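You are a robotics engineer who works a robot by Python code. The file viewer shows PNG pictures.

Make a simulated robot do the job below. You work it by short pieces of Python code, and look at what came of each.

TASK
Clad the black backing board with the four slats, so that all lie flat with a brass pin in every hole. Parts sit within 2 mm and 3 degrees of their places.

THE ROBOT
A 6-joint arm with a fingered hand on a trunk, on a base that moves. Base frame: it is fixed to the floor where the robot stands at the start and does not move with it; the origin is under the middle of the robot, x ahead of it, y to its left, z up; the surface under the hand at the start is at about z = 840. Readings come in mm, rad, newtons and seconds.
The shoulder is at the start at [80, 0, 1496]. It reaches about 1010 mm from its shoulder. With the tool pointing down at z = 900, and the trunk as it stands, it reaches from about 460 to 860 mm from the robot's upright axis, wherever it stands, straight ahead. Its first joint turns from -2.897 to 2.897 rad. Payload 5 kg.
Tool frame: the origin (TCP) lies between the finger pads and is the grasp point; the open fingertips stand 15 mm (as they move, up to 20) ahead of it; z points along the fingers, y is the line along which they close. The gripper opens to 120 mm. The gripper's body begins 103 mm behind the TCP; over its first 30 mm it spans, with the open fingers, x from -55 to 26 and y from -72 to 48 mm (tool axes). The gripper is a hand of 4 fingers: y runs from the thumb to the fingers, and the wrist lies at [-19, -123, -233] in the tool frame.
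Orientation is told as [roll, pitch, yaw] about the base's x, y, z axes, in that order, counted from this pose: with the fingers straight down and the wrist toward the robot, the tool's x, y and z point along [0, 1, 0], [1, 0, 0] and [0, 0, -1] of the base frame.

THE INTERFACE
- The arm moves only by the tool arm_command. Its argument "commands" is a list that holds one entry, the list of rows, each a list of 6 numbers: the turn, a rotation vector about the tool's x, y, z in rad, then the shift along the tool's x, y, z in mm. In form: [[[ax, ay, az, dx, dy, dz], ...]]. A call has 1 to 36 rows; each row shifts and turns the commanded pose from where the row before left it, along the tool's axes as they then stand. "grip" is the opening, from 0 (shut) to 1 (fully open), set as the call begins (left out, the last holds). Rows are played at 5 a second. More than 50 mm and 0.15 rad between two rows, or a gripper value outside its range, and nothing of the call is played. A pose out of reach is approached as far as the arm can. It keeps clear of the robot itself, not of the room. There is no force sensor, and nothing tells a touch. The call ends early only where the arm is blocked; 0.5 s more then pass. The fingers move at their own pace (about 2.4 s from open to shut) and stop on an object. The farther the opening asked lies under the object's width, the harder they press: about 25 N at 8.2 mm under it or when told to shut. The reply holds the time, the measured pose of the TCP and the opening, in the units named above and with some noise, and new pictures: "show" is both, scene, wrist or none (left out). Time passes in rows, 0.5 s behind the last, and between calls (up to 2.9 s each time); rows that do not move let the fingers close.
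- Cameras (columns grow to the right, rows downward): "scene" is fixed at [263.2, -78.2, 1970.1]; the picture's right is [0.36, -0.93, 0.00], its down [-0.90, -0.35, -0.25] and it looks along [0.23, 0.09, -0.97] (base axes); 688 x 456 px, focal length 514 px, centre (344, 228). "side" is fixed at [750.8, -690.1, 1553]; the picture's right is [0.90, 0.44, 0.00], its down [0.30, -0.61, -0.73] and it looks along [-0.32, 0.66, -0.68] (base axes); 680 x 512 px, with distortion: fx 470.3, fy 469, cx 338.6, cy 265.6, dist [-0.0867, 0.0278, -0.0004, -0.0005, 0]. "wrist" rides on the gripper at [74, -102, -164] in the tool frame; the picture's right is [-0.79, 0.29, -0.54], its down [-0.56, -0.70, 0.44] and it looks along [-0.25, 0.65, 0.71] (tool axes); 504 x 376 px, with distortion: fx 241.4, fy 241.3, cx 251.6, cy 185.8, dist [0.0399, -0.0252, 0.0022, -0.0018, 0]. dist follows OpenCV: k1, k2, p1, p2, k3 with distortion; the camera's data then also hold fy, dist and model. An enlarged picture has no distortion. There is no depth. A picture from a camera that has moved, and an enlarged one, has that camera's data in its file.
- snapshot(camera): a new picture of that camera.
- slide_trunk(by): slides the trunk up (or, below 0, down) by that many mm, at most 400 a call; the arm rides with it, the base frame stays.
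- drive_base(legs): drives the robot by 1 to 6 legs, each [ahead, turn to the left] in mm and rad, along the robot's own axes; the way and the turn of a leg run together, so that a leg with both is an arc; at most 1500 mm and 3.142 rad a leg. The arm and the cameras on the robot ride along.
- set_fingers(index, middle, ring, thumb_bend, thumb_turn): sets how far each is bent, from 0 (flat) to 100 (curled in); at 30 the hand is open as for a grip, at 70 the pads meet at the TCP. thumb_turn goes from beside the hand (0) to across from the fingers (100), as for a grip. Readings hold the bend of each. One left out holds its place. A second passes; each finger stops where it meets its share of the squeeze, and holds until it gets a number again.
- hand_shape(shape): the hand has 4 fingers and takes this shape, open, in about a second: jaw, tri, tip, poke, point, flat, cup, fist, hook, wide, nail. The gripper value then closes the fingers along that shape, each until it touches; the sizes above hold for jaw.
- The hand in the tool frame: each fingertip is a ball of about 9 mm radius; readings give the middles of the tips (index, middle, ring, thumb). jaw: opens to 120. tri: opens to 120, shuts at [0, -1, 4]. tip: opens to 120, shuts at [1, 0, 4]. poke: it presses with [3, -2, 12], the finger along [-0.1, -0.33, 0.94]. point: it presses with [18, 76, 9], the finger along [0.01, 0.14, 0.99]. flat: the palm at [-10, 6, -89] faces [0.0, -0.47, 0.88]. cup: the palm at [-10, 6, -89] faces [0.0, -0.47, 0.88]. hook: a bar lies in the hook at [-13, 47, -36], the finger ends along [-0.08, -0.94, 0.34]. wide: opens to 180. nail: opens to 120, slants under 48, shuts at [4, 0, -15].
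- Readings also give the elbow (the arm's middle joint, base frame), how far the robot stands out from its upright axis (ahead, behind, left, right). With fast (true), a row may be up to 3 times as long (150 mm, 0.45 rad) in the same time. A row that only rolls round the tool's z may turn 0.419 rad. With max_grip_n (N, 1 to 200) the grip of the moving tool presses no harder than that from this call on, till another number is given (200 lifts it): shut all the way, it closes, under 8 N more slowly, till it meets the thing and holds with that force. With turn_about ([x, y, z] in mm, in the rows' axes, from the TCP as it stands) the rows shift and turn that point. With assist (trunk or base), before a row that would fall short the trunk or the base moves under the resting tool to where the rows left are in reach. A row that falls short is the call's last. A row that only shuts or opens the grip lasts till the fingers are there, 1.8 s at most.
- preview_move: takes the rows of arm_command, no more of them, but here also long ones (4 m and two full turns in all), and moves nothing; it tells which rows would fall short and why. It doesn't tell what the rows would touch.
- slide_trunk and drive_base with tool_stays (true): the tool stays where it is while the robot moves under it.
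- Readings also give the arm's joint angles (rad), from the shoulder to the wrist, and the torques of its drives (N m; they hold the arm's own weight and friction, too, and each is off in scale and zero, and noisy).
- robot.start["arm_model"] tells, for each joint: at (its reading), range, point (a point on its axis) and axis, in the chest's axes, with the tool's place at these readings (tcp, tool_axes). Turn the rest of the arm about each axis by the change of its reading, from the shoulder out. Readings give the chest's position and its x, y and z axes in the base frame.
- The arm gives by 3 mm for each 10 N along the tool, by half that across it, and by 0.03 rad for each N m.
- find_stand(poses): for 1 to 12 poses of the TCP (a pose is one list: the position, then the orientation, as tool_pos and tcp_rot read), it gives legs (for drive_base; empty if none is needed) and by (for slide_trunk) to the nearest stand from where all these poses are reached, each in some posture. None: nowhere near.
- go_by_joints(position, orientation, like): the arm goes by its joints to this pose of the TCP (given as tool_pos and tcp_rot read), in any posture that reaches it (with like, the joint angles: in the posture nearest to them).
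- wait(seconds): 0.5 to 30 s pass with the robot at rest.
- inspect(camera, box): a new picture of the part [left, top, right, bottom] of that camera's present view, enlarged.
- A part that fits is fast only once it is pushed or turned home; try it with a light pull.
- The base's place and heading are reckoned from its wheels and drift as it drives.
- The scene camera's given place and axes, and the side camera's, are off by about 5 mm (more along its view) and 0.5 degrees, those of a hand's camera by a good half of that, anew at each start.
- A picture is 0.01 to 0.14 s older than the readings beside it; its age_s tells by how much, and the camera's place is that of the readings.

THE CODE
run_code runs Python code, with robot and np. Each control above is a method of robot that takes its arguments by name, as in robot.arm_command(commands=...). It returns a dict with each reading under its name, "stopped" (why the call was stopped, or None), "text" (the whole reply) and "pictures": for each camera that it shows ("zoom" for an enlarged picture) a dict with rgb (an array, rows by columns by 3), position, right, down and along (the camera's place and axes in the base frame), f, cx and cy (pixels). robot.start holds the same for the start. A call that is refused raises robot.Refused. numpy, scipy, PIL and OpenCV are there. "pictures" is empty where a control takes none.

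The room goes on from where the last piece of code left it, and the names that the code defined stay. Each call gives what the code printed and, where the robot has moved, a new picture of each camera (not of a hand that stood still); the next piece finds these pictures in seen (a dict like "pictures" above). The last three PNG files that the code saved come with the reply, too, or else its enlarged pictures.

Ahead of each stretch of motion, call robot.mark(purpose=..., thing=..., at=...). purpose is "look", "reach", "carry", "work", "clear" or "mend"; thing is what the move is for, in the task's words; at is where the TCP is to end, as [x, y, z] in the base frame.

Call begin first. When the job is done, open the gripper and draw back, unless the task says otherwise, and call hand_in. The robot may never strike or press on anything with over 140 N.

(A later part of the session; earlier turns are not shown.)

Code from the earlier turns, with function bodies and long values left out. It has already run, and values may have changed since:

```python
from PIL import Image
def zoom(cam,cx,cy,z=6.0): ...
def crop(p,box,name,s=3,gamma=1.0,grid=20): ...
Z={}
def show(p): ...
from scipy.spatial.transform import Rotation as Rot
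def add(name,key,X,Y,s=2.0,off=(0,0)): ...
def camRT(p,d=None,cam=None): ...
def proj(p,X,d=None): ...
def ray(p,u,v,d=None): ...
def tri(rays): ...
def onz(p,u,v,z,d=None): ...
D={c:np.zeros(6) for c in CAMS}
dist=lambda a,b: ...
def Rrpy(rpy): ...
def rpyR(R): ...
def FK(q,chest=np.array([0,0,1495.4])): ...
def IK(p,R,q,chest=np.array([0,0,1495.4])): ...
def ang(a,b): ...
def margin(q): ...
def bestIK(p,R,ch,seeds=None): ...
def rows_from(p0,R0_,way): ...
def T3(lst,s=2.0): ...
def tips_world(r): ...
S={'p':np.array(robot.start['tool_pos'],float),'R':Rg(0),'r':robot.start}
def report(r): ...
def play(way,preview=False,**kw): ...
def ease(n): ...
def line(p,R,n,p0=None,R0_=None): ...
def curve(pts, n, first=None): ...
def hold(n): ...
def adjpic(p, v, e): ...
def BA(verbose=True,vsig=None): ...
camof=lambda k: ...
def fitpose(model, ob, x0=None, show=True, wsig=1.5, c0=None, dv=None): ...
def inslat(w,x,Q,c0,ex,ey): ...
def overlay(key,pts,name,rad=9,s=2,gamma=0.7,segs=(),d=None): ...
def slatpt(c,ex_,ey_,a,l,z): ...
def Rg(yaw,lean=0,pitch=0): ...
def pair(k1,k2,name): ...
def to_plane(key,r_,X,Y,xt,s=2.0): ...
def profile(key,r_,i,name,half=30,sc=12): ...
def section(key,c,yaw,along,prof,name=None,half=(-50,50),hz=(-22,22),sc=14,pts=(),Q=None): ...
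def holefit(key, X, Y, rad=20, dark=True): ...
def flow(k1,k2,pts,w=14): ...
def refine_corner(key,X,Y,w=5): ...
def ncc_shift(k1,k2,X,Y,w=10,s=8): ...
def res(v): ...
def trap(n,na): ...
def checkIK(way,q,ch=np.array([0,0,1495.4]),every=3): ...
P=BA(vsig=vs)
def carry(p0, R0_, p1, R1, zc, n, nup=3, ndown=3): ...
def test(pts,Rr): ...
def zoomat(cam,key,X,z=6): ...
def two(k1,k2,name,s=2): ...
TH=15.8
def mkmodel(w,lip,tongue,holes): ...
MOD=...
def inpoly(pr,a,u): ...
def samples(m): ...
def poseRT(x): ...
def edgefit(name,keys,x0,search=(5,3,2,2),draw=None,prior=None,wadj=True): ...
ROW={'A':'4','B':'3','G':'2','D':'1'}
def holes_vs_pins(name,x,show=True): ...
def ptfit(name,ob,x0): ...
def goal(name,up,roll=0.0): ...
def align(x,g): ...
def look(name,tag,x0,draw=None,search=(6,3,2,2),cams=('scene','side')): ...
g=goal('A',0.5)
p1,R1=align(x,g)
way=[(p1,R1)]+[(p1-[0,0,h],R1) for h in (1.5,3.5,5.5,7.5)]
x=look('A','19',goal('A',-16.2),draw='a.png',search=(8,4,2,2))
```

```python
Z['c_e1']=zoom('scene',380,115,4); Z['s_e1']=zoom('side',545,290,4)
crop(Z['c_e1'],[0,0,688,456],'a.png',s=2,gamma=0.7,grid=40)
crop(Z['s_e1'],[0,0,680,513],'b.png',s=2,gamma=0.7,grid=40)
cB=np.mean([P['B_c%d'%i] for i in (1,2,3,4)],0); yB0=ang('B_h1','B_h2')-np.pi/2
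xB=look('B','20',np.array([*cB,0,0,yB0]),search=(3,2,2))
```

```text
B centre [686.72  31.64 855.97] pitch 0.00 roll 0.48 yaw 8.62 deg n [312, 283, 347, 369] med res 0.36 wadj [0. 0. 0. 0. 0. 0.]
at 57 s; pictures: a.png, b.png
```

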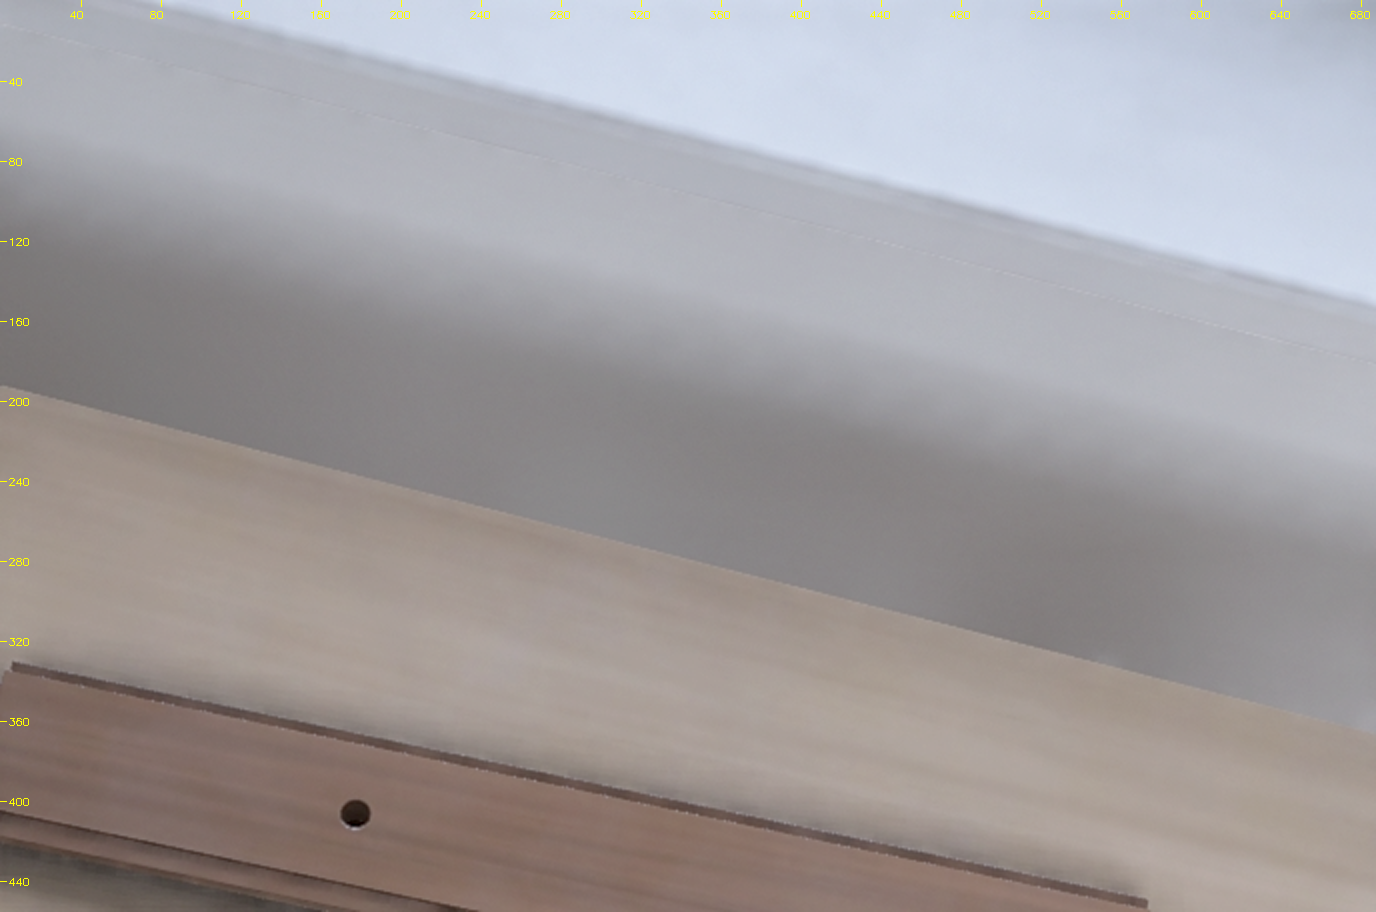

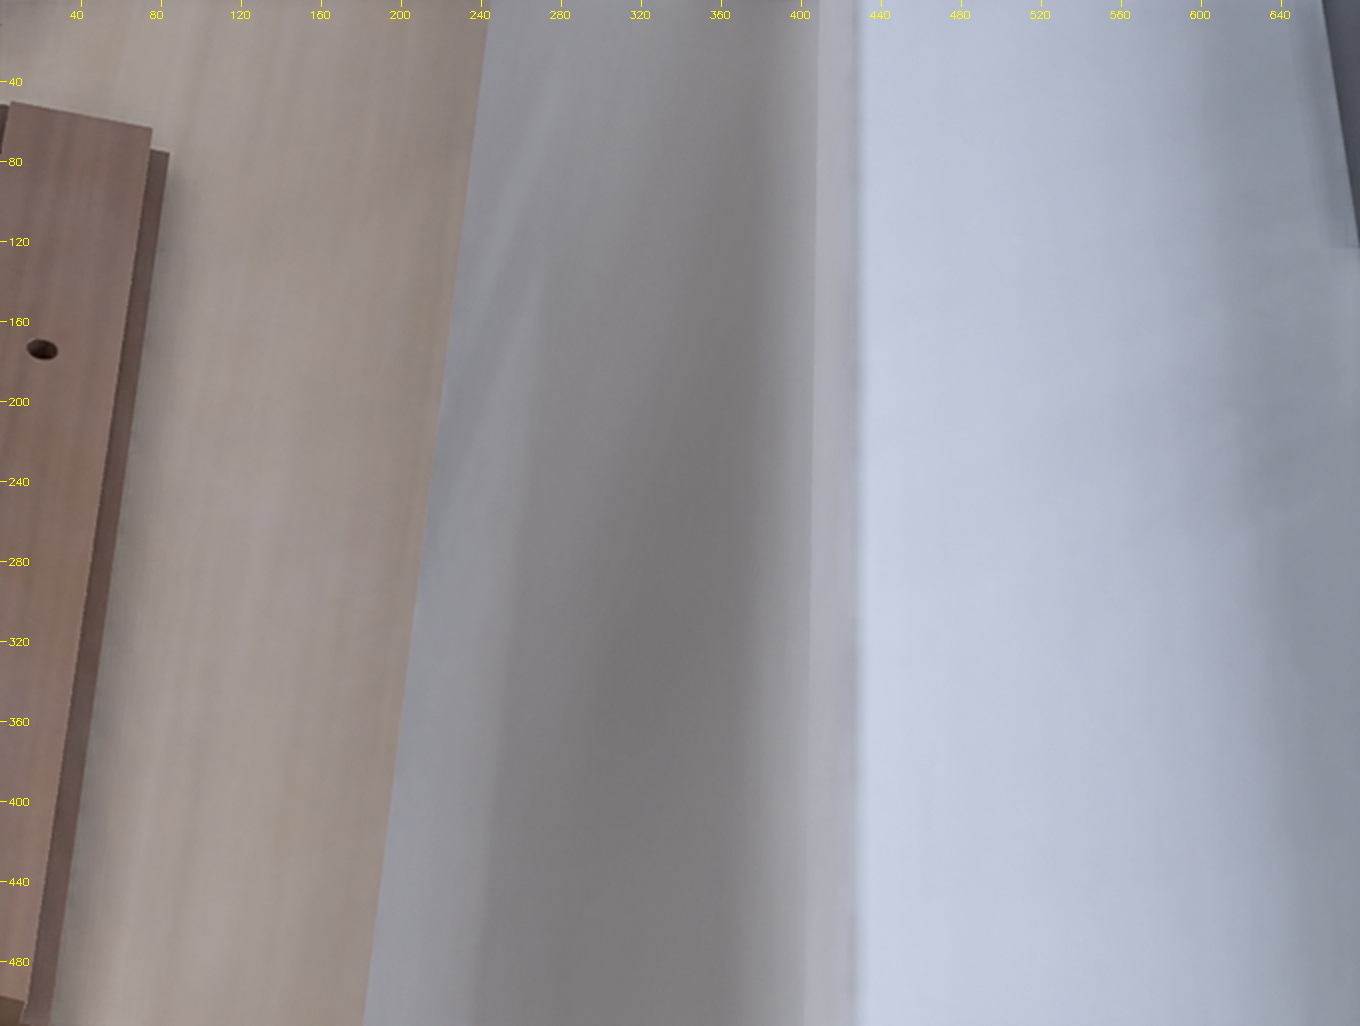

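```python
def linepts(k1,a,b,k2,pts):
    C,w1=ray(Z[k1],a[0]/2,a[1]/2,D[camof(k1)]); _,w2=ray(Z[k1],b[0]/2,b[1]/2,D[camof(k1)]); n=np.cross(w1,w2)
    out=[]
    for p in pts:
        C2,w=ray(Z[k2],p[0]/2,p[1]/2,D[camof(k2)]); out.append(C2+w*((C-C2)@n)/(w@n))
    return np.array(out)
print('table edge',linepts('c_e1',(0,385),(1376,733),'s_e1',[(488,25),(420,580),(364,1020)]))
print('sill top edge',linepts('c_e1',(160,5),(1376,307),'s_e1',[(862,30),(861,500),(859,1000)]))
print('sill lower edge',linepts('c_e1',(0,25),(1376,362),'s_e1',[(818,30),(811,500),(803,1000)]))
E1=onz(Z['c_e1'],0,385/2,840.3,D['scene']);E2=onz(Z['c_e1'],688,733/2,840.3,D['scene']);print(E1,E2)
```

```text
table edge [[765.56 322.33 840.36]
 [792.36  64.75 839.86]
 [807.78 -90.53 841.09]]
sill top edge [[ 859.32  243.23  927.3 ]
 [ 879.36   47.36  926.98]
 [ 895.19 -111.29  927.4 ]]
sill lower edge [[851.9  274.   902.86]
 [872.43  67.51 905.15]
 [888.66 -98.21 907.39]]
[773.68 243.88 840.3 ] [ 817.27 -178.87  840.3 ]
at 57 s; pictures: none, as the robot has not moved
```

```python
yB0=xB[5]; cB=xB[:3].copy(); exS=np.array([np.cos(yB0),np.sin(yB0),0]); eyS=np.array([-np.sin(yB0),np.cos(yB0),0])
pB=slatpt(cB,exS,eyS,-1,2.5,857.8); RB=Rg(yB0,-0.01,0.05)
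way=carry(S['p'],S['R'],pB,RB,922,11,nup=2,ndown=4)
for p,_ in way: print(p)
robot.mark(purpose='reach',thing='second slat (wide, brown)',at=[float(v) for v in pB])
r=play(way,grip=0.555)
print(tips_world(r))
profB=[tuple(p) for p in MOD['B']['prof']]
def sect(name,x,r_,tag,file,hz=(-30,16)):
    tw=tips_world(r_); Q,t=poseRT(x); al=(tw-t)@Q[:,1]; k='s_'+tag; zoomat('side',k,t+Q@np.array([0,-8,5.]),6)
    print('tips in slat frame (across, along, up from bottom)\n',(tw-t)@Q+[0,0,TH])
    pr=[tuple(p) for p in MOD[name]['prof']]
    Image.fromarray(np.vstack([section(k,t,x[5],al[3],pr,pts=[tw[3]],hz=hz,half=(-58,58),sc=12),section(k,t,x[5],al[2],pr,pts=[tw[2]],hz=hz,half=(-58,58),sc=12)])).save(file)
sect('B',xB,r,'h21','a.png')
```

```text
[428.35 -87.84 892.78]
[428.35 -87.84 904.35]
[434.65 -84.85 915.92]
[449.97 -77.6  922.  ]
[474.29 -66.07 922.  ]
[507.31 -50.42 922.  ]
[540.34 -34.76 922.  ]
[573.37 -19.11 922.  ]
[606.39  -3.46 922.  ]
[639.42  12.19 922.  ]
[663.74  23.72 922.  ]
[679.05  30.98 916.1 ]
[685.35  33.96 904.61]
[685.35  33.96 889.9 ]
[685.35  33.96 875.19]
[685.35  33.96 863.7 ]
[685.35  33.96 857.8 ]
t 60.4 stopped None pos [685.6, 31.5, 858.8] rot [0.049, -0.004, 0.146] w 65.9
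  meas-cmd [ 0.25 -2.46  1.  ] mrad [-1.87  5.79 -4.39]
  tips [[7.8, 42.3, 4.6], [-13.7, 42.0, 5.4], [-36.9, 43.3, 1.3], [-0.6, -43.0, 3.4]] bend [48.0, 48.0, 48.0, 48.0, 100.0]
  q [0.035, 0.271, 0.0, 1.34, 0.18, -0.983, -0.215] tau [0.82, 21.14, 3.27, 11.38, 0.58, 1.33, -0.13] chest [0.4, -0.0, 1496.1] base [-5.1, -1.6, 0.006]
[[726.3   45.59 854.76]
 [729.13  24.34 852.9 ]
 [733.8    1.4  855.87]
 [643.13  24.82 855.2 ]]
tips in slat frame (across, along, up from bottom)
 [[ 41.23   7.86  14.94]
 [ 40.86 -13.58  13.08]
 [ 42.02 -36.95  16.05]
 [-44.11  -0.22  14.67]]
at 60 s; pictures: scene, wrist, side, a.png
```

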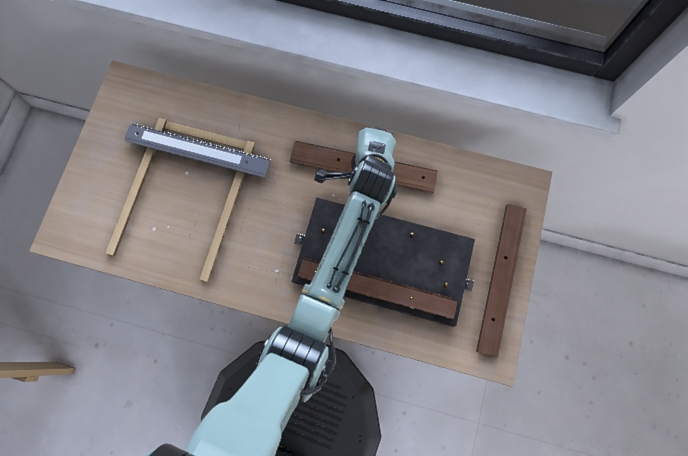

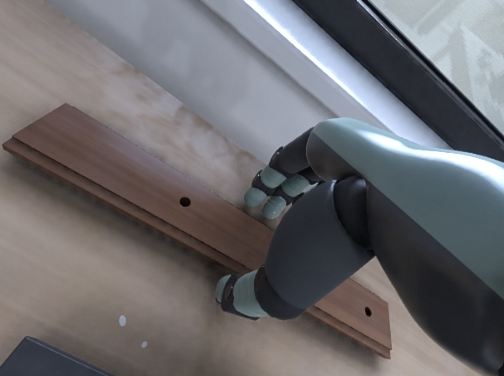

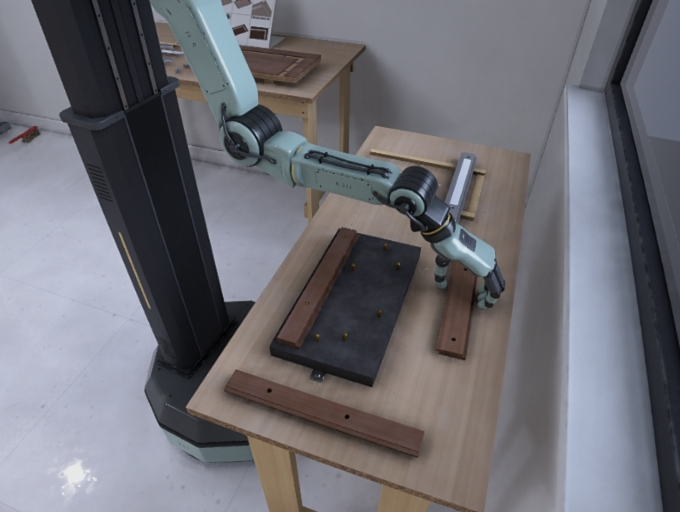

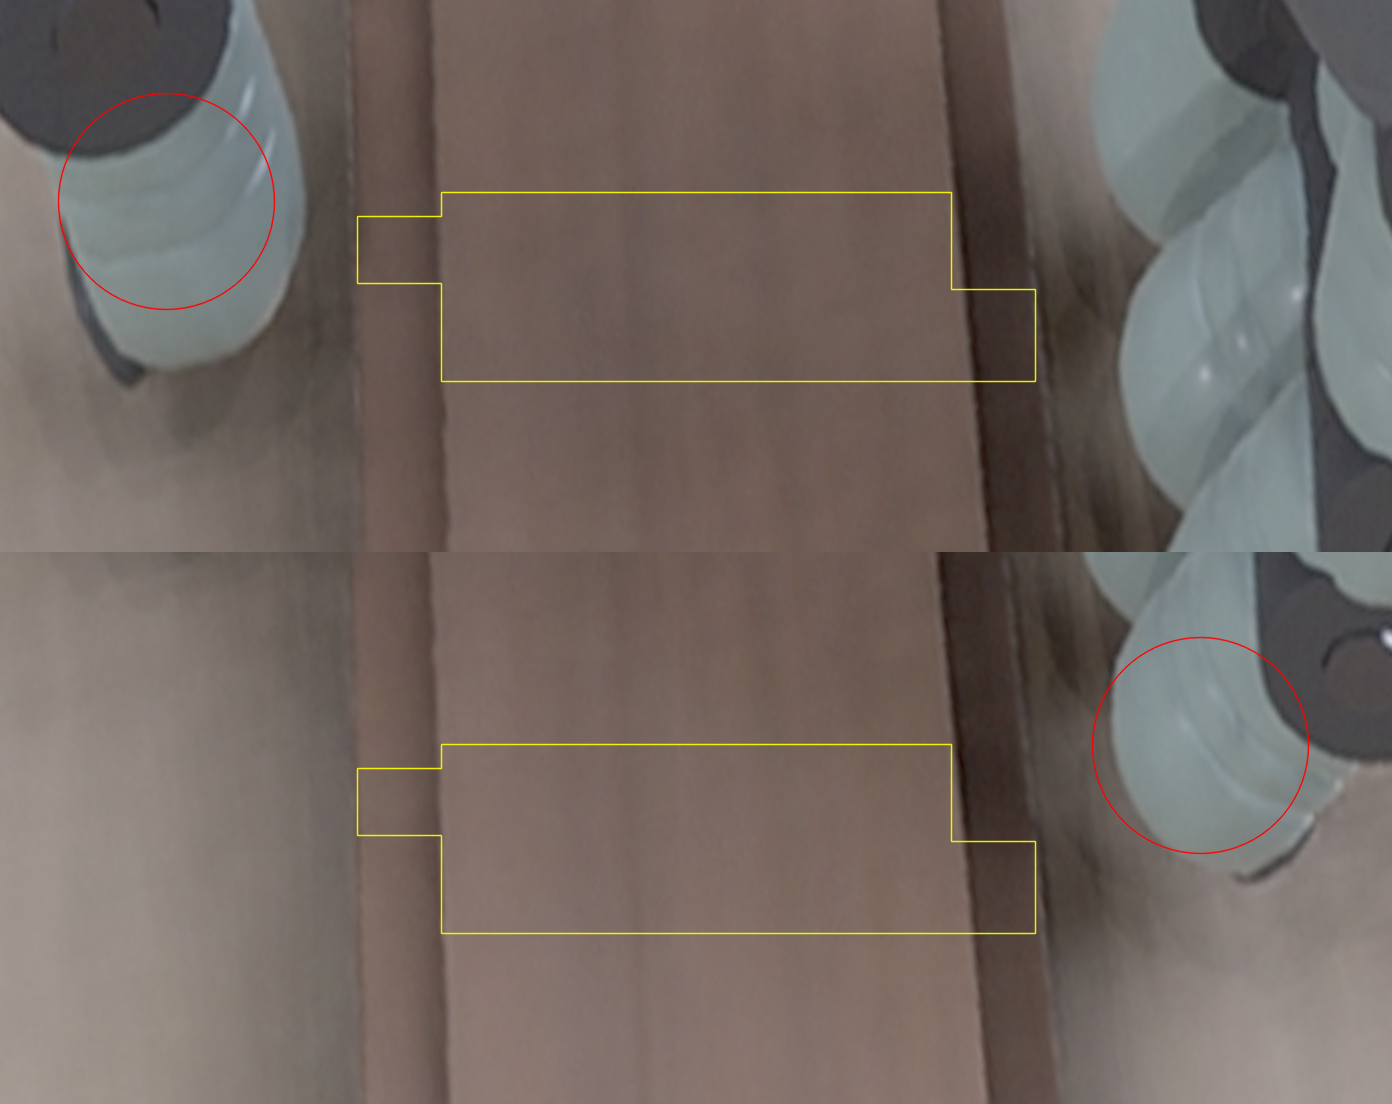

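```python
p1=S['p']+91.5*exS+1.5*eyS+[0,0,-0.3]
robot.mark(purpose='work',thing='second slat (wide, brown)',at=[float(v) for v in p1])
way=line(p1,RB,10)
r=play(way)
x0=xB.copy(); x0[:3]+=87*exS+1.5*eyS
xB2=look('B','22',x0,search=(14,8,4,2,2),draw='b.png')
sect('B',xB2,r,'h22','a.png')
Q,t=poseRT(xB2); nE=np.array([0.9947,0.1026,0])
print('overhang at index, ring',[(t+Q@np.array([28.3,l,0])-E1)@nE for l in (11,-35)])
```

```text
t 62.8 stopped None pos [775.1, 47.8, 855.2] rot [0.049, -0.003, 0.146] w 65.4
  meas-cmd [-0.5  -1.36 -2.3 ] mrad [-2.02  6.78 -4.39]
  tips [[7.8, 42.3, 4.6], [-13.7, 42.0, 5.4], [-36.9, 43.3, 1.3], [-0.1, -42.0, 3.3]] bend [48.0, 48.0, 48.0, 50.0, 100.0]
  q [0.0, 0.546, 0.0, 0.899, 0.178, -0.813, -0.211] tau [0.67, 29.24, 3.12, 12.48, 0.57, 1.37, -0.06] chest [0.4, -0.1, 1496.1] base [-5.1, -1.6, 0.006]
B centre [774.59  44.05 855.12] pitch 0.23 roll 3.74 yaw 5.92 deg n [49, 32, 57, 76] med res 0.38 wadj [0. 0. 0. 0. 0. 0.]
tips in slat frame (across, along, up from bottom)
 [[ 43.    13.47  14.54]
 [ 43.73  -7.96  12.82]
 [ 45.81 -31.25  16.01]
 [-40.76   1.94   9.78]]
overhang at index, ring [np.float64(8.638282454410604), np.float64(8.666003370036156)]
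at 63 s; pictures: scene, wrist, side, b.png, a.png
```

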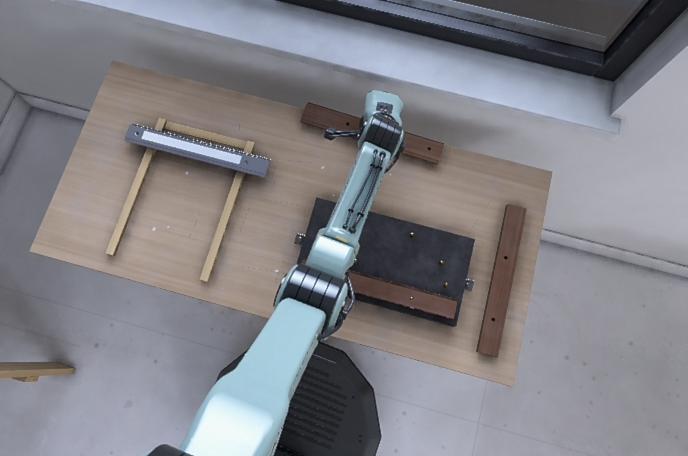

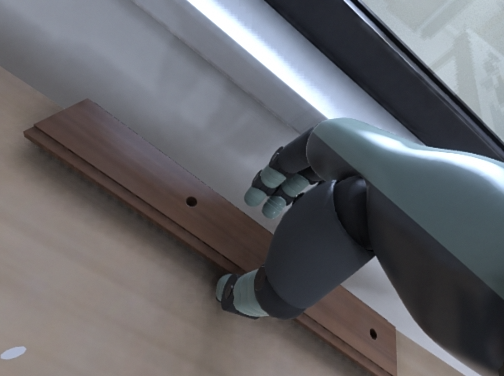

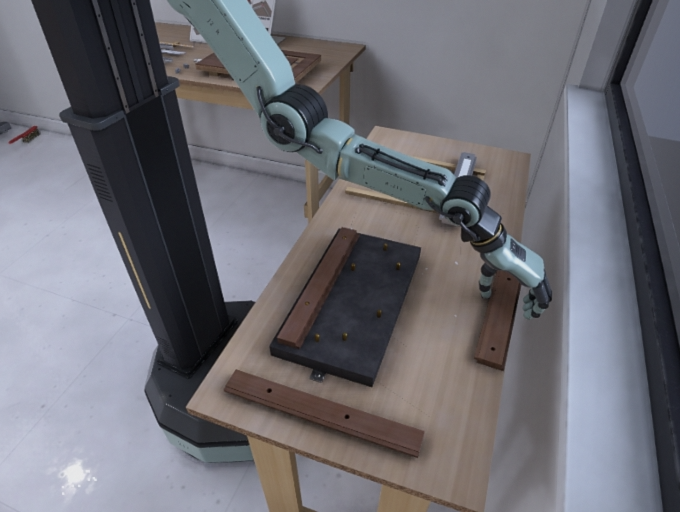

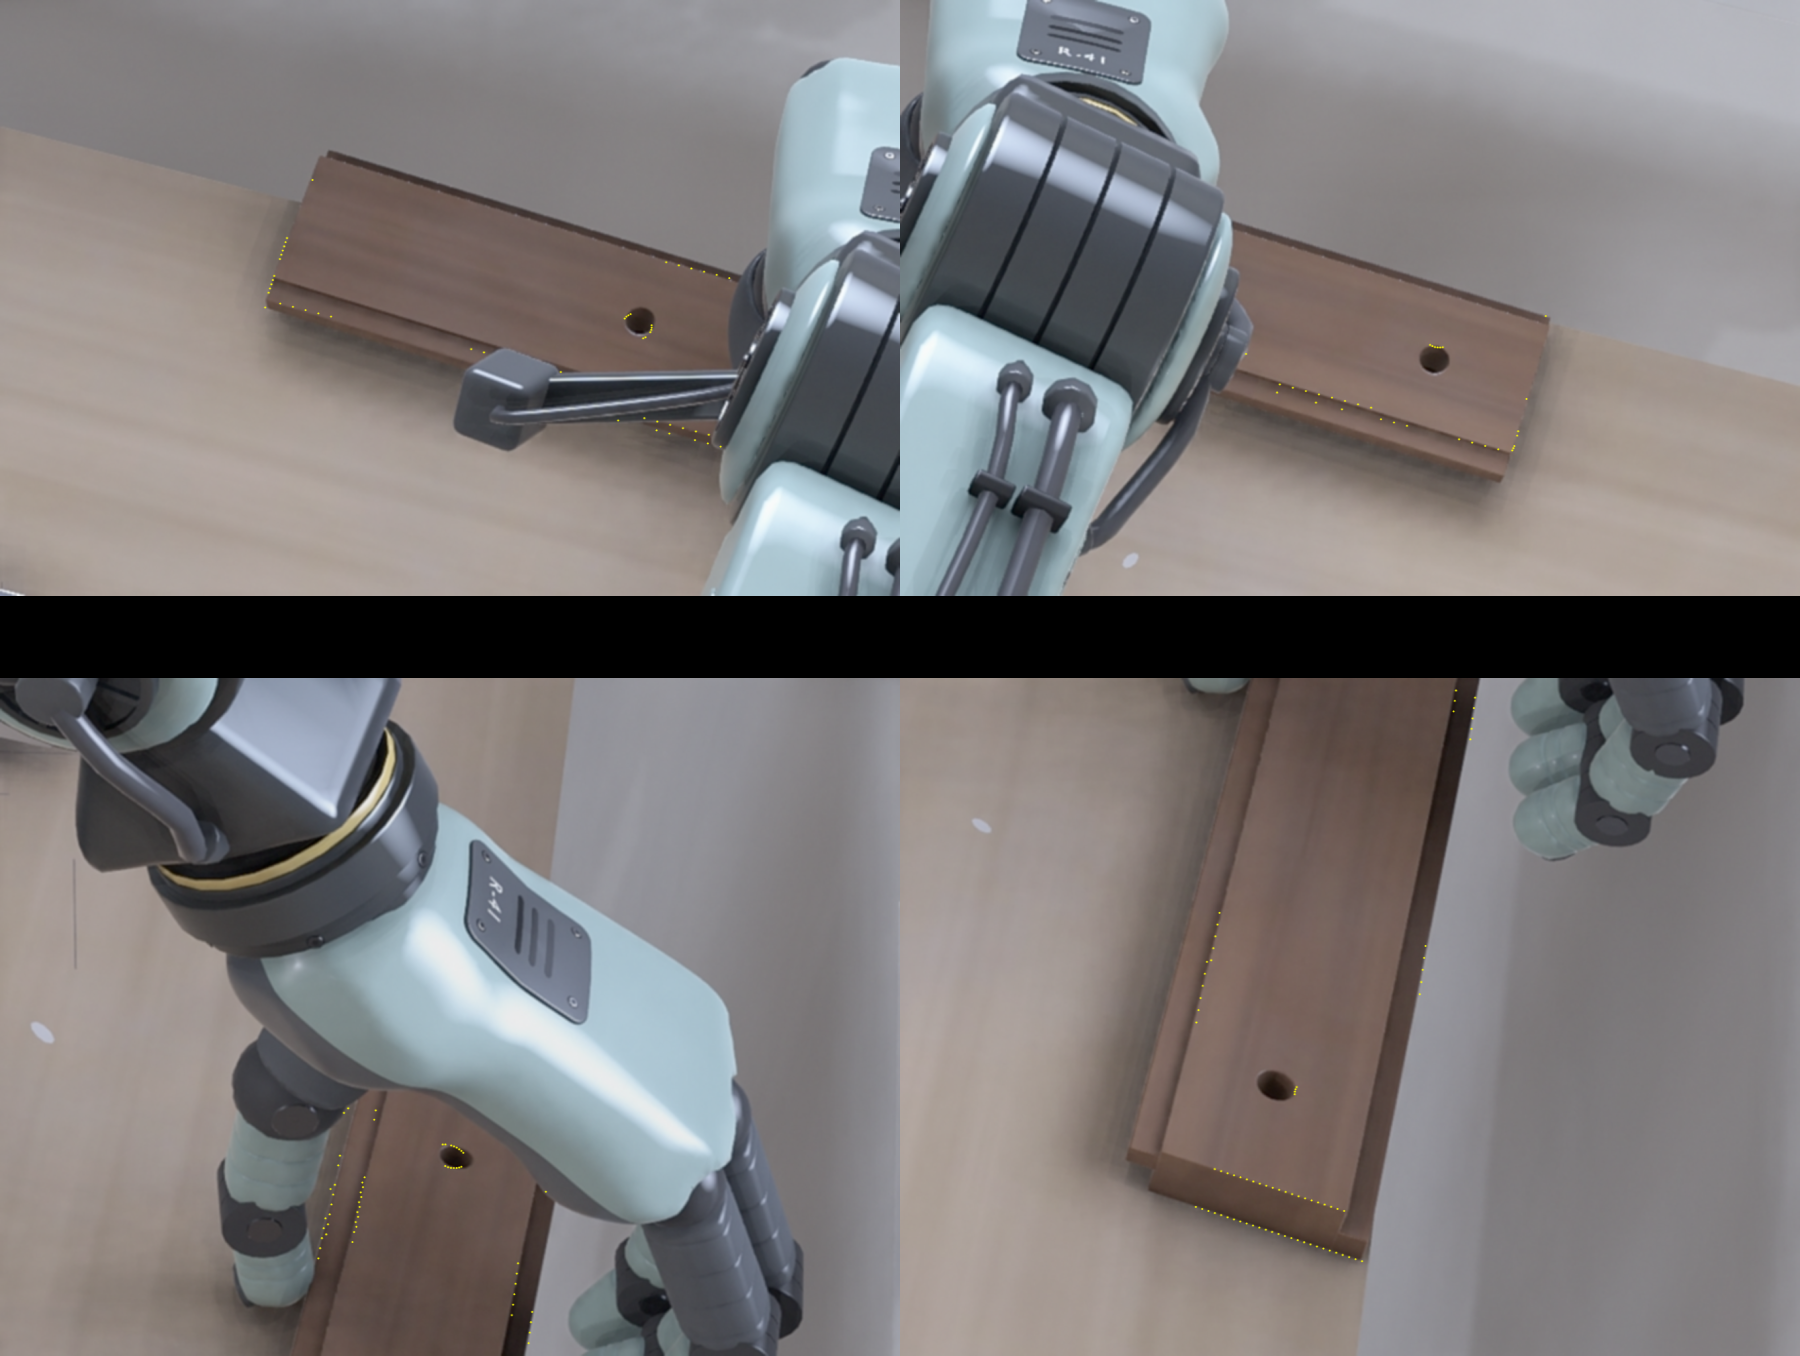

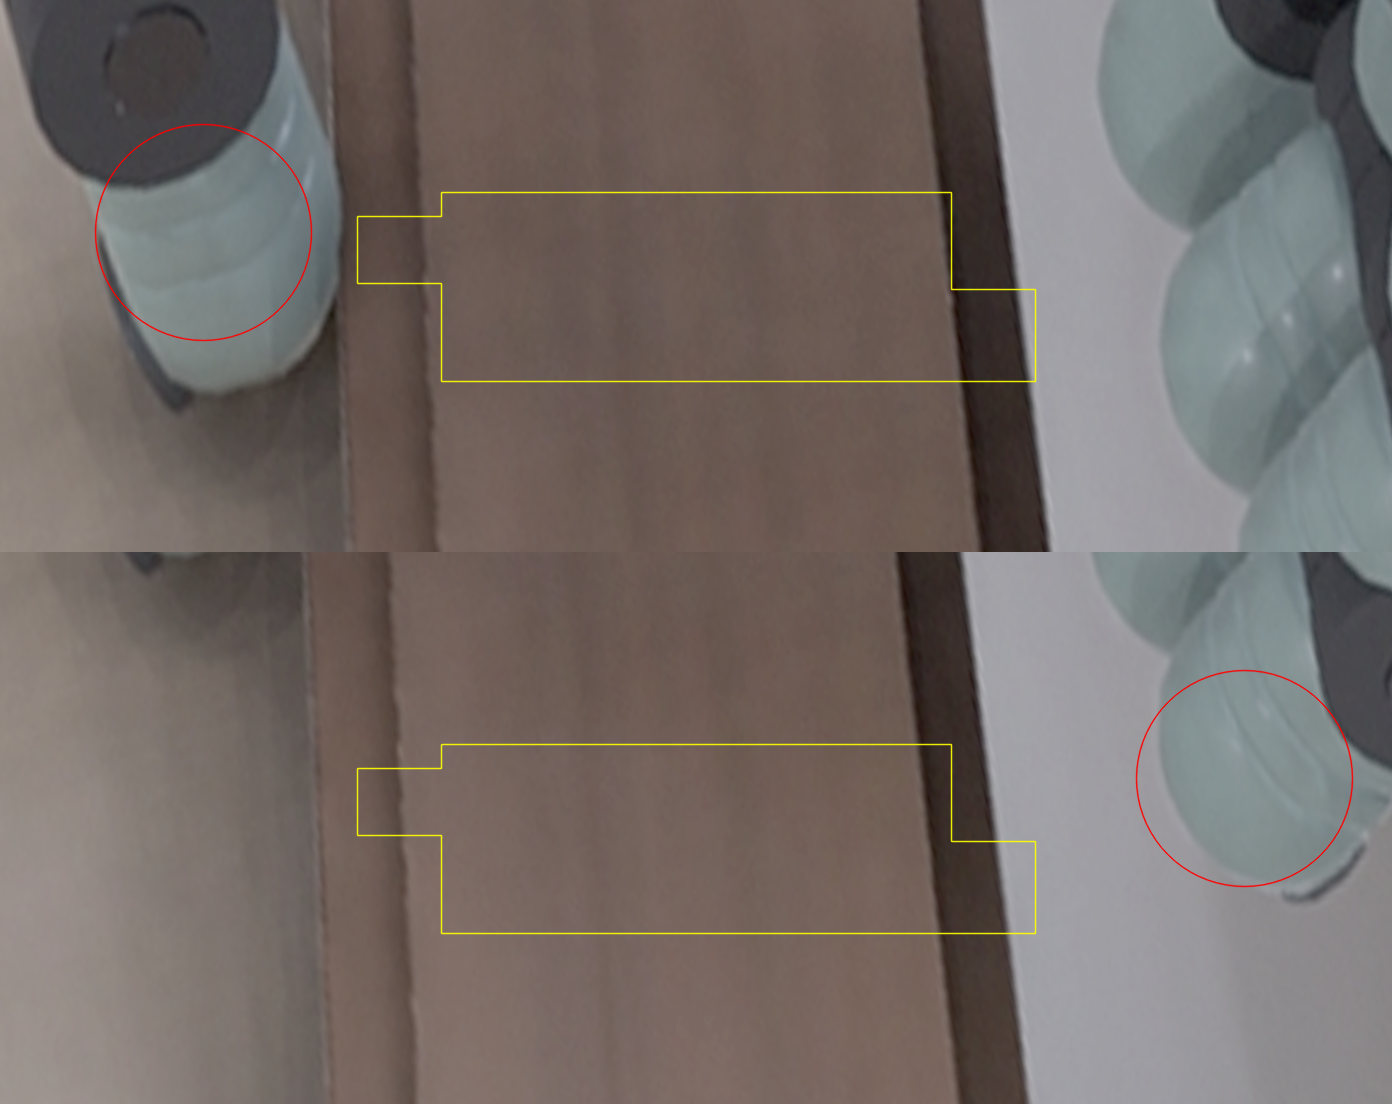

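```python
def fromholes(name,hl,hr):
    d=hl-hr; yw=np.arctan2(d[1],d[0])-np.pi/2; d=d/np.linalg.norm(d); l1,l2=MOD[name]['holes']
    return np.array([*((hl+hr)/2-d*(l1+l2)/2),0,np.arcsin(d[2])*0,yw])
x0=fromholes('B',onz(Z['c22_L'],489.2,245.4,856,D['scene']),onz(Z['c22_R'],408.2,275.2,856,D['scene']))
xB2=edgefit('B',['c22_L','c22_R','s22_L','s22_R'],x0,search=(3,2,2))
Q,t=poseRT(xB2)
print('overhang at index, ring',[(t+Q@np.array([28.3,l,0])-E1)@nE for l in (11,-35)],'centre to edge',(t-E1)@nE)
print((tips_world(r)-t)@Q+[0,0,TH])
```

```text
B centre [772.94  43.11 856.31] pitch 0.16 roll 0.27 yaw 2.94 deg n [192, 163, 161, 351] med res 0.36 wadj [0. 0. 0. 0. 0. 0.]
overhang at index, ring [np.float64(7.4968322079404), np.float64(5.130608266131659)] centre to edge -21.33060337298914
[[ 43.78  16.54  10.77]
 [ 45.53  -4.83   8.98]
 [ 49.01 -27.97  12.03]
 [-39.39   0.66  11.08]]
at 63 s; pictures: none, as the robot has not moved
```

```python
def handpose(name,x,tag,r_,show=True):
    # tool pose as the wrist camera sees it against the slat, whose pose x is known from the fixed cameras
    Q,t=poseRT(x); keys=[]
    for sd,l in (('L',115),('R',-125)):
        k='w%s_%s'%(tag,sd); zoomat('wrist',k,t+Q@np.array([0,l,0.]),3); keys.append(k)
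    xw=edgefit(name,keys,x,search=(12,6,3,2,2),prior=lambda v:v[6:]*100)
    Qw,tw=poseRT(xw); dQ=Q@Qw.T
    p=t+dQ@(np.array(r_['tool_pos'])-tw); Rm=dQ@Rrpy(r_['tcp_rot'])
    tips=p+np.array(r_['fingertips'])@Rm.T
    if show: print('tcp by wrist cam',p,'minus cmd',p-S['p'],'rot minus cmd mrad',1e3*Rot.from_matrix(Rm@S['R'].T).as_rotvec()); print((tips-t)@Q+[0,0,TH])
    return p,Rm
xB2[2]=856.0; xB2[3]=0; xB2[4]=0
ph,Rh=handpose('B',xB2,'22',r)
```

```text
B centre [772.64  43.19 855.95] pitch -0.02 roll -0.10 yaw 2.87 deg n [106, 143] med res 0.37 wadj [ 0.  0.  0.  0.  0. -0.]
tcp by wrist cam [775.4   47.72 855.25] minus cmd [-0.2  -1.44 -2.25] rot minus cmd mrad [-1.76  8.48 -3.1 ]
[[ 44.03  16.51  10.9 ]
 [ 45.79  -4.85   9.04]
 [ 49.32 -27.99  11.99]
 [-39.12   0.52  11.69]]
at 63 s; pictures: 184_zoom.png, 186_zoom.png
```

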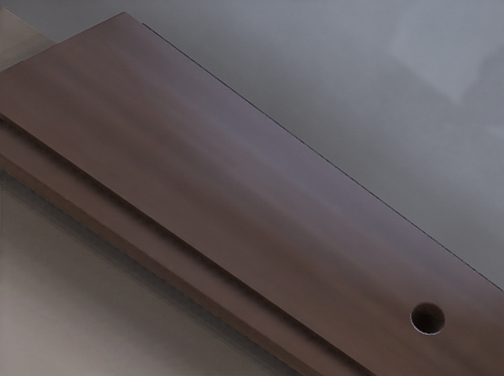

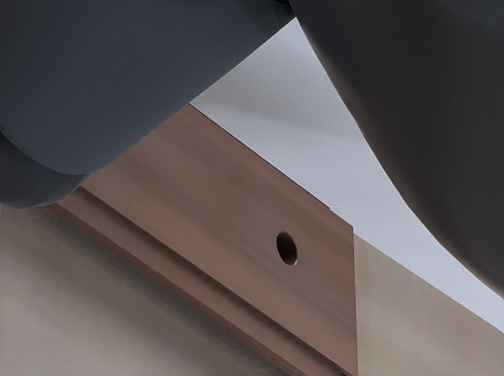

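```python
Q,t=poseRT(xB2)
RB2=Rg(xB2[5]+np.radians(1.3),0.135,0.05)
thumb=t+Q@np.array([-39.8,4,14.3-TH]); p1=thumb-RB2@np.array([0,-42.3,3.3])+np.array([0.2,1.2,1.6])
robot.mark(purpose='reach',thing='second slat (wide, brown)',at=[float(v) for v in p1])
th0=S['p']+S['R']@np.array([0,-42.3,3.3]); th1=p1+RB2@np.array([0,-42.3,3.3])
way=[(p_-R_@np.array([0,-42.3,3.3]),R_) for p_,R_ in line(th1,RB2,5,p0=th0)]
r=play(way)
xB3=look('B','23',xB2,search=(4,2,2))
ph,Rh=handpose('B',xB3,'23',r)
sect('B',xB3,r,'h23','a.png')
```

```text
t 64.3 stopped None pos [775.4, 48.2, 853.1] rot [0.05, 0.139, 0.069] w 66.7
  meas-cmd [-0.04 -1.03 -0.57] mrad [-0.29  3.99 -5.01]
  tips [[7.8, 42.3, 4.6], [-13.7, 42.0, 5.4], [-36.9, 43.3, 1.3], [0.2, -44.0, 4.3]] bend [48.0, 48.0, 48.0, 48.0, 100.0]
  q [-0.017, 0.656, 0.0, 0.738, 0.084, -0.89, -0.066] tau [0.4, 30.43, 3.12, 11.2, 0.32, 0.93, -0.07] chest [0.4, -0.0, 1496.1] base [-5.1, -1.6, 0.006]
B centre [773.11  43.13 856.36] pitch 0.17 roll 0.32 yaw 2.88 deg n [215, 187, 158, 352] med res 0.26 wadj [0. 0. 0. 0. 0. 0.]
B centre [772.63  42.09 855.36] pitch -0.05 roll 0.31 yaw 2.85 deg n [184, 189] med res 0.45 wadj [ 0.  0.  0. -0. -0. -0.]
tcp by wrist cam [775.87  49.25 854.13] minus cmd [0.43 0.02 0.45] rot minus cmd mrad [ 3.64  4.38 -4.48]
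[[ 44.28  14.79   3.77]
 [ 44.15  -6.65   1.93]
 [ 46.28 -29.99   4.65]
 [-41.09   5.53  15.18]]
tips in slat frame (across, along, up from bottom)
 [[ 43.77  13.7    2.71]
 [ 43.62  -7.75   0.96]
 [ 45.74 -31.08   3.77]
 [-41.62   4.53  14.15]]
at 64 s; pictures: scene, wrist, side, a.png
```

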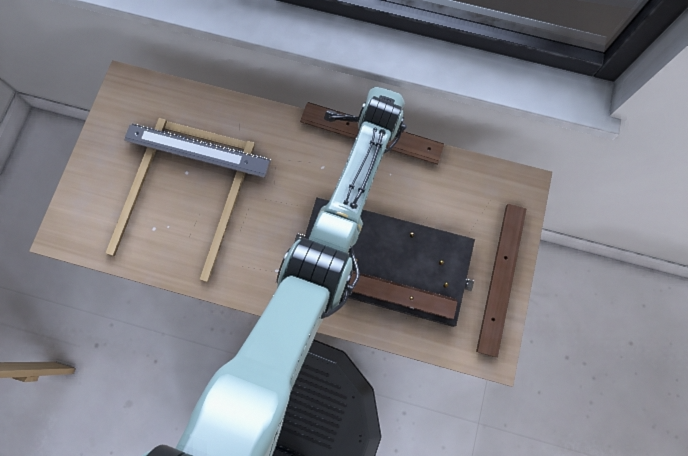

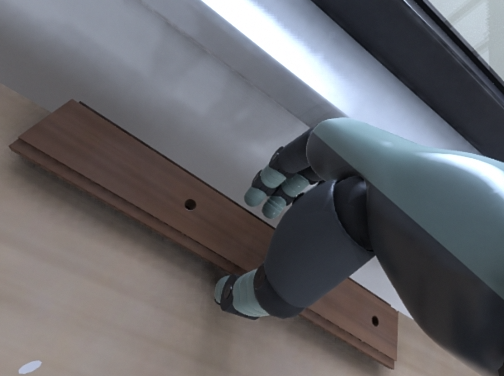

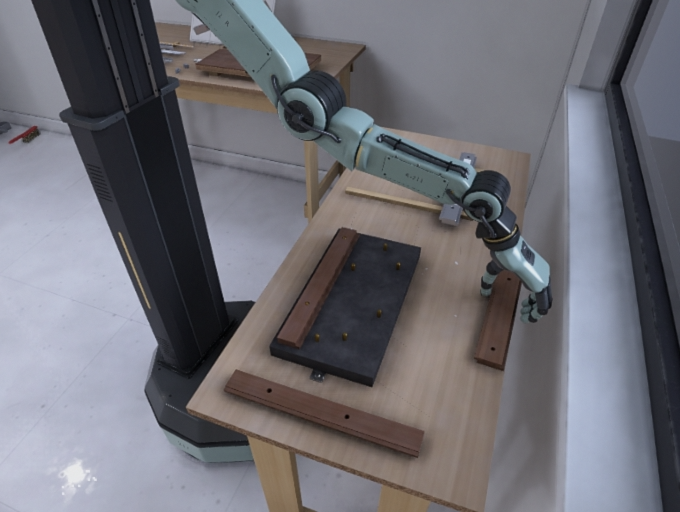

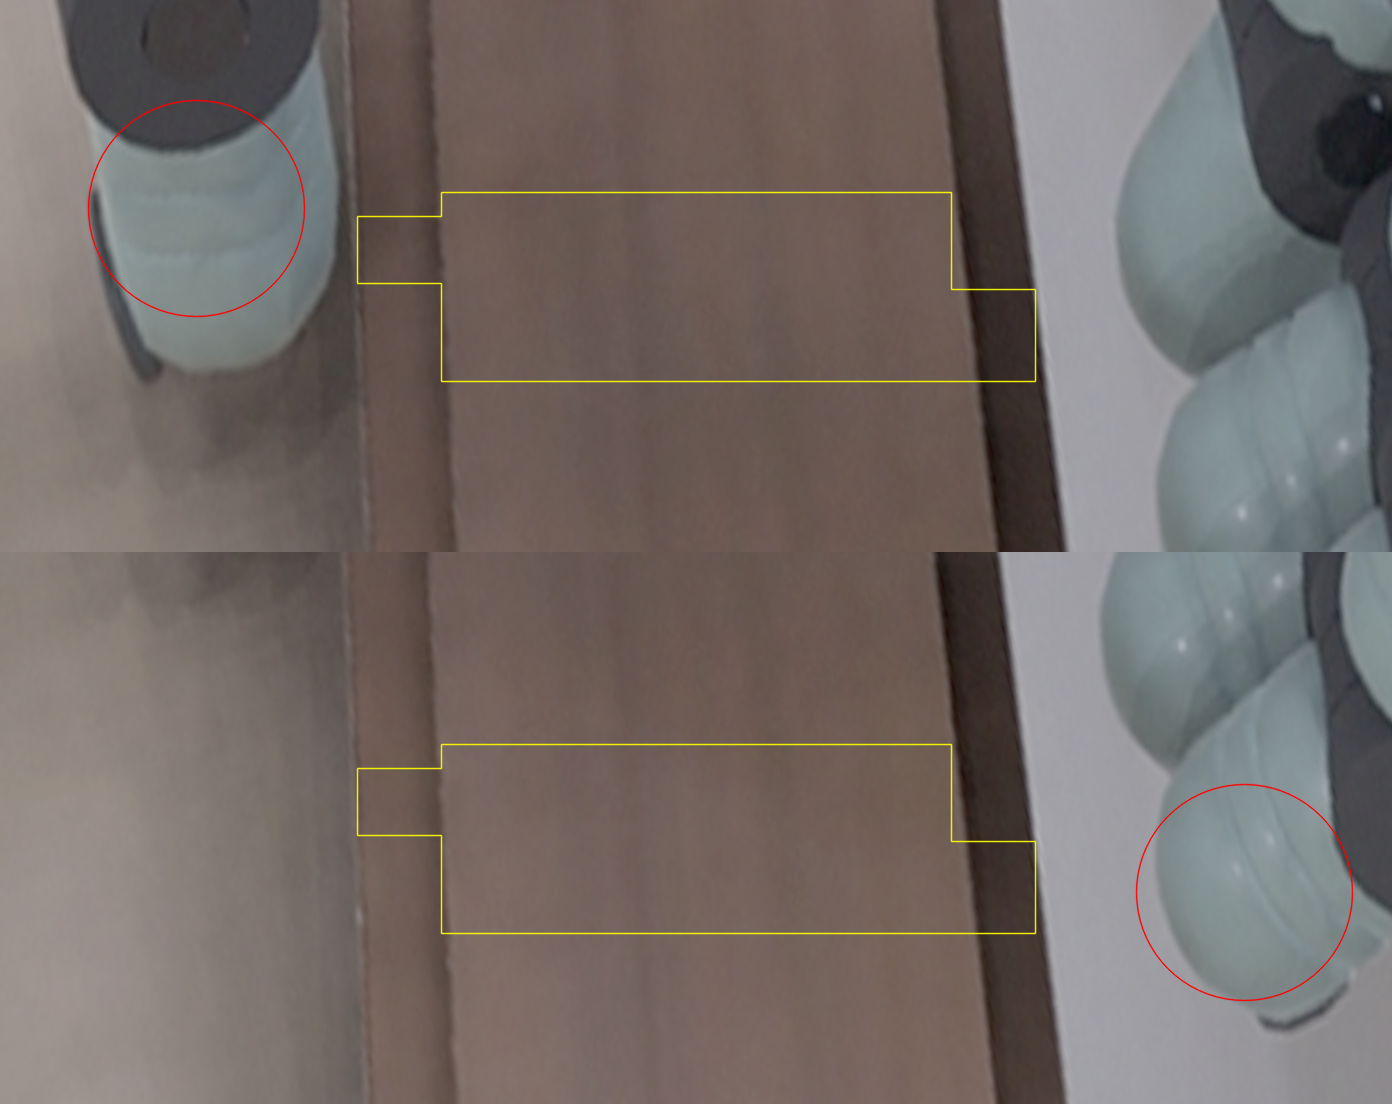

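```python
RB3=Rg(xB2[5]+np.radians(1.3),0.157,0.05)
th0=S['p']+S['R']@np.array([0,-42.3,3.3]); p1=th0+[0,0,-0.6]-RB3@np.array([0,-42.3,3.3])
r=play([(p1,RB3)]*2)
r=play(hold(5),grip=0.0,max_grip_n=20)
xB4=look('B','24',xB3,search=(8,4,2,2))
ph,Rh=handpose('B',xB4,'24',r)
sect('B',xB4,r,'h24','a.png')
```

```text
t 64.9 stopped None pos [775.2, 48.9, 851.7] rot [0.053, 0.156, 0.07] w 66.7
  meas-cmd [-0.18 -0.32 -0.44] mrad [ 3.03 -0.78 -4.48]
  tips [[7.8, 42.3, 4.6], [-13.7, 42.0, 5.4], [-36.9, 43.3, 1.3], [0.2, -44.0, 4.3]] bend [48.0, 48.0, 48.0, 48.0, 100.0]
  q [-0.019, 0.681, 0.0, 0.693, 0.086, -0.888, -0.066] tau [0.81, 29.3, 3.18, 11.87, 0.5, 1.03, -0.27] chest [0.5, -0.1, 1496.1] base [-5.1, -1.6, 0.006]
t 66.7 stopped None pos [775.6, 48.9, 851.9] rot [0.053, 0.155, 0.07] w 49.1
  meas-cmd [ 0.22 -0.32 -0.24] mrad [ 3.1  -1.78 -4.47]
  tips [[7.5, 31.1, 5.0], [-14.6, 29.9, 5.1], [-36.0, 28.9, 0.9], [0.9, -40.1, 2.6]] bend [55.0, 56.0, 57.0, 54.0, 100.0]
  q [-0.017, 0.681, 0.0, 0.695, 0.086, -0.887, -0.068] tau [1.28, 29.68, 3.84, 11.43, 0.58, 0.7, -0.12] chest [0.5, -0.1, 1496.1] base [-5.1, -1.6, 0.006]
B centre [772.73  43.52 856.77] pitch 0.06 roll 1.44 yaw 1.17 deg n [211, 191, 134, 329] med res 0.36 wadj [0. 0. 0. 0. 0. 0.]
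B centre [772.26  44.16 853.74] pitch -1.00 roll -11.92 yaw 0.71 deg n [126, 139] med res 0.24 wadj [-0.  0. -0.  0.  0. -0.]
tcp by wrist cam [775.54  48.3  854.28] minus cmd [ 0.16 -0.92  2.14] rot minus cmd mrad [ 17.12 231.71   1.1 ]
[[ 29.95  14.36  -1.69]
 [ 29.54  -7.73  -3.1 ]
 [ 30.83 -29.37  -0.5 ]
 [-35.43   3.4   25.22]]
tips in slat frame (across, along, up from bottom)
 [[ 32.92  14.54   2.4 ]
 [ 32.66  -7.56   1.34]
 [ 33.14 -29.15   4.56]
 [-37.     4.37  13.67]]
at 67 s; pictures: scene, wrist, side, a.png
```

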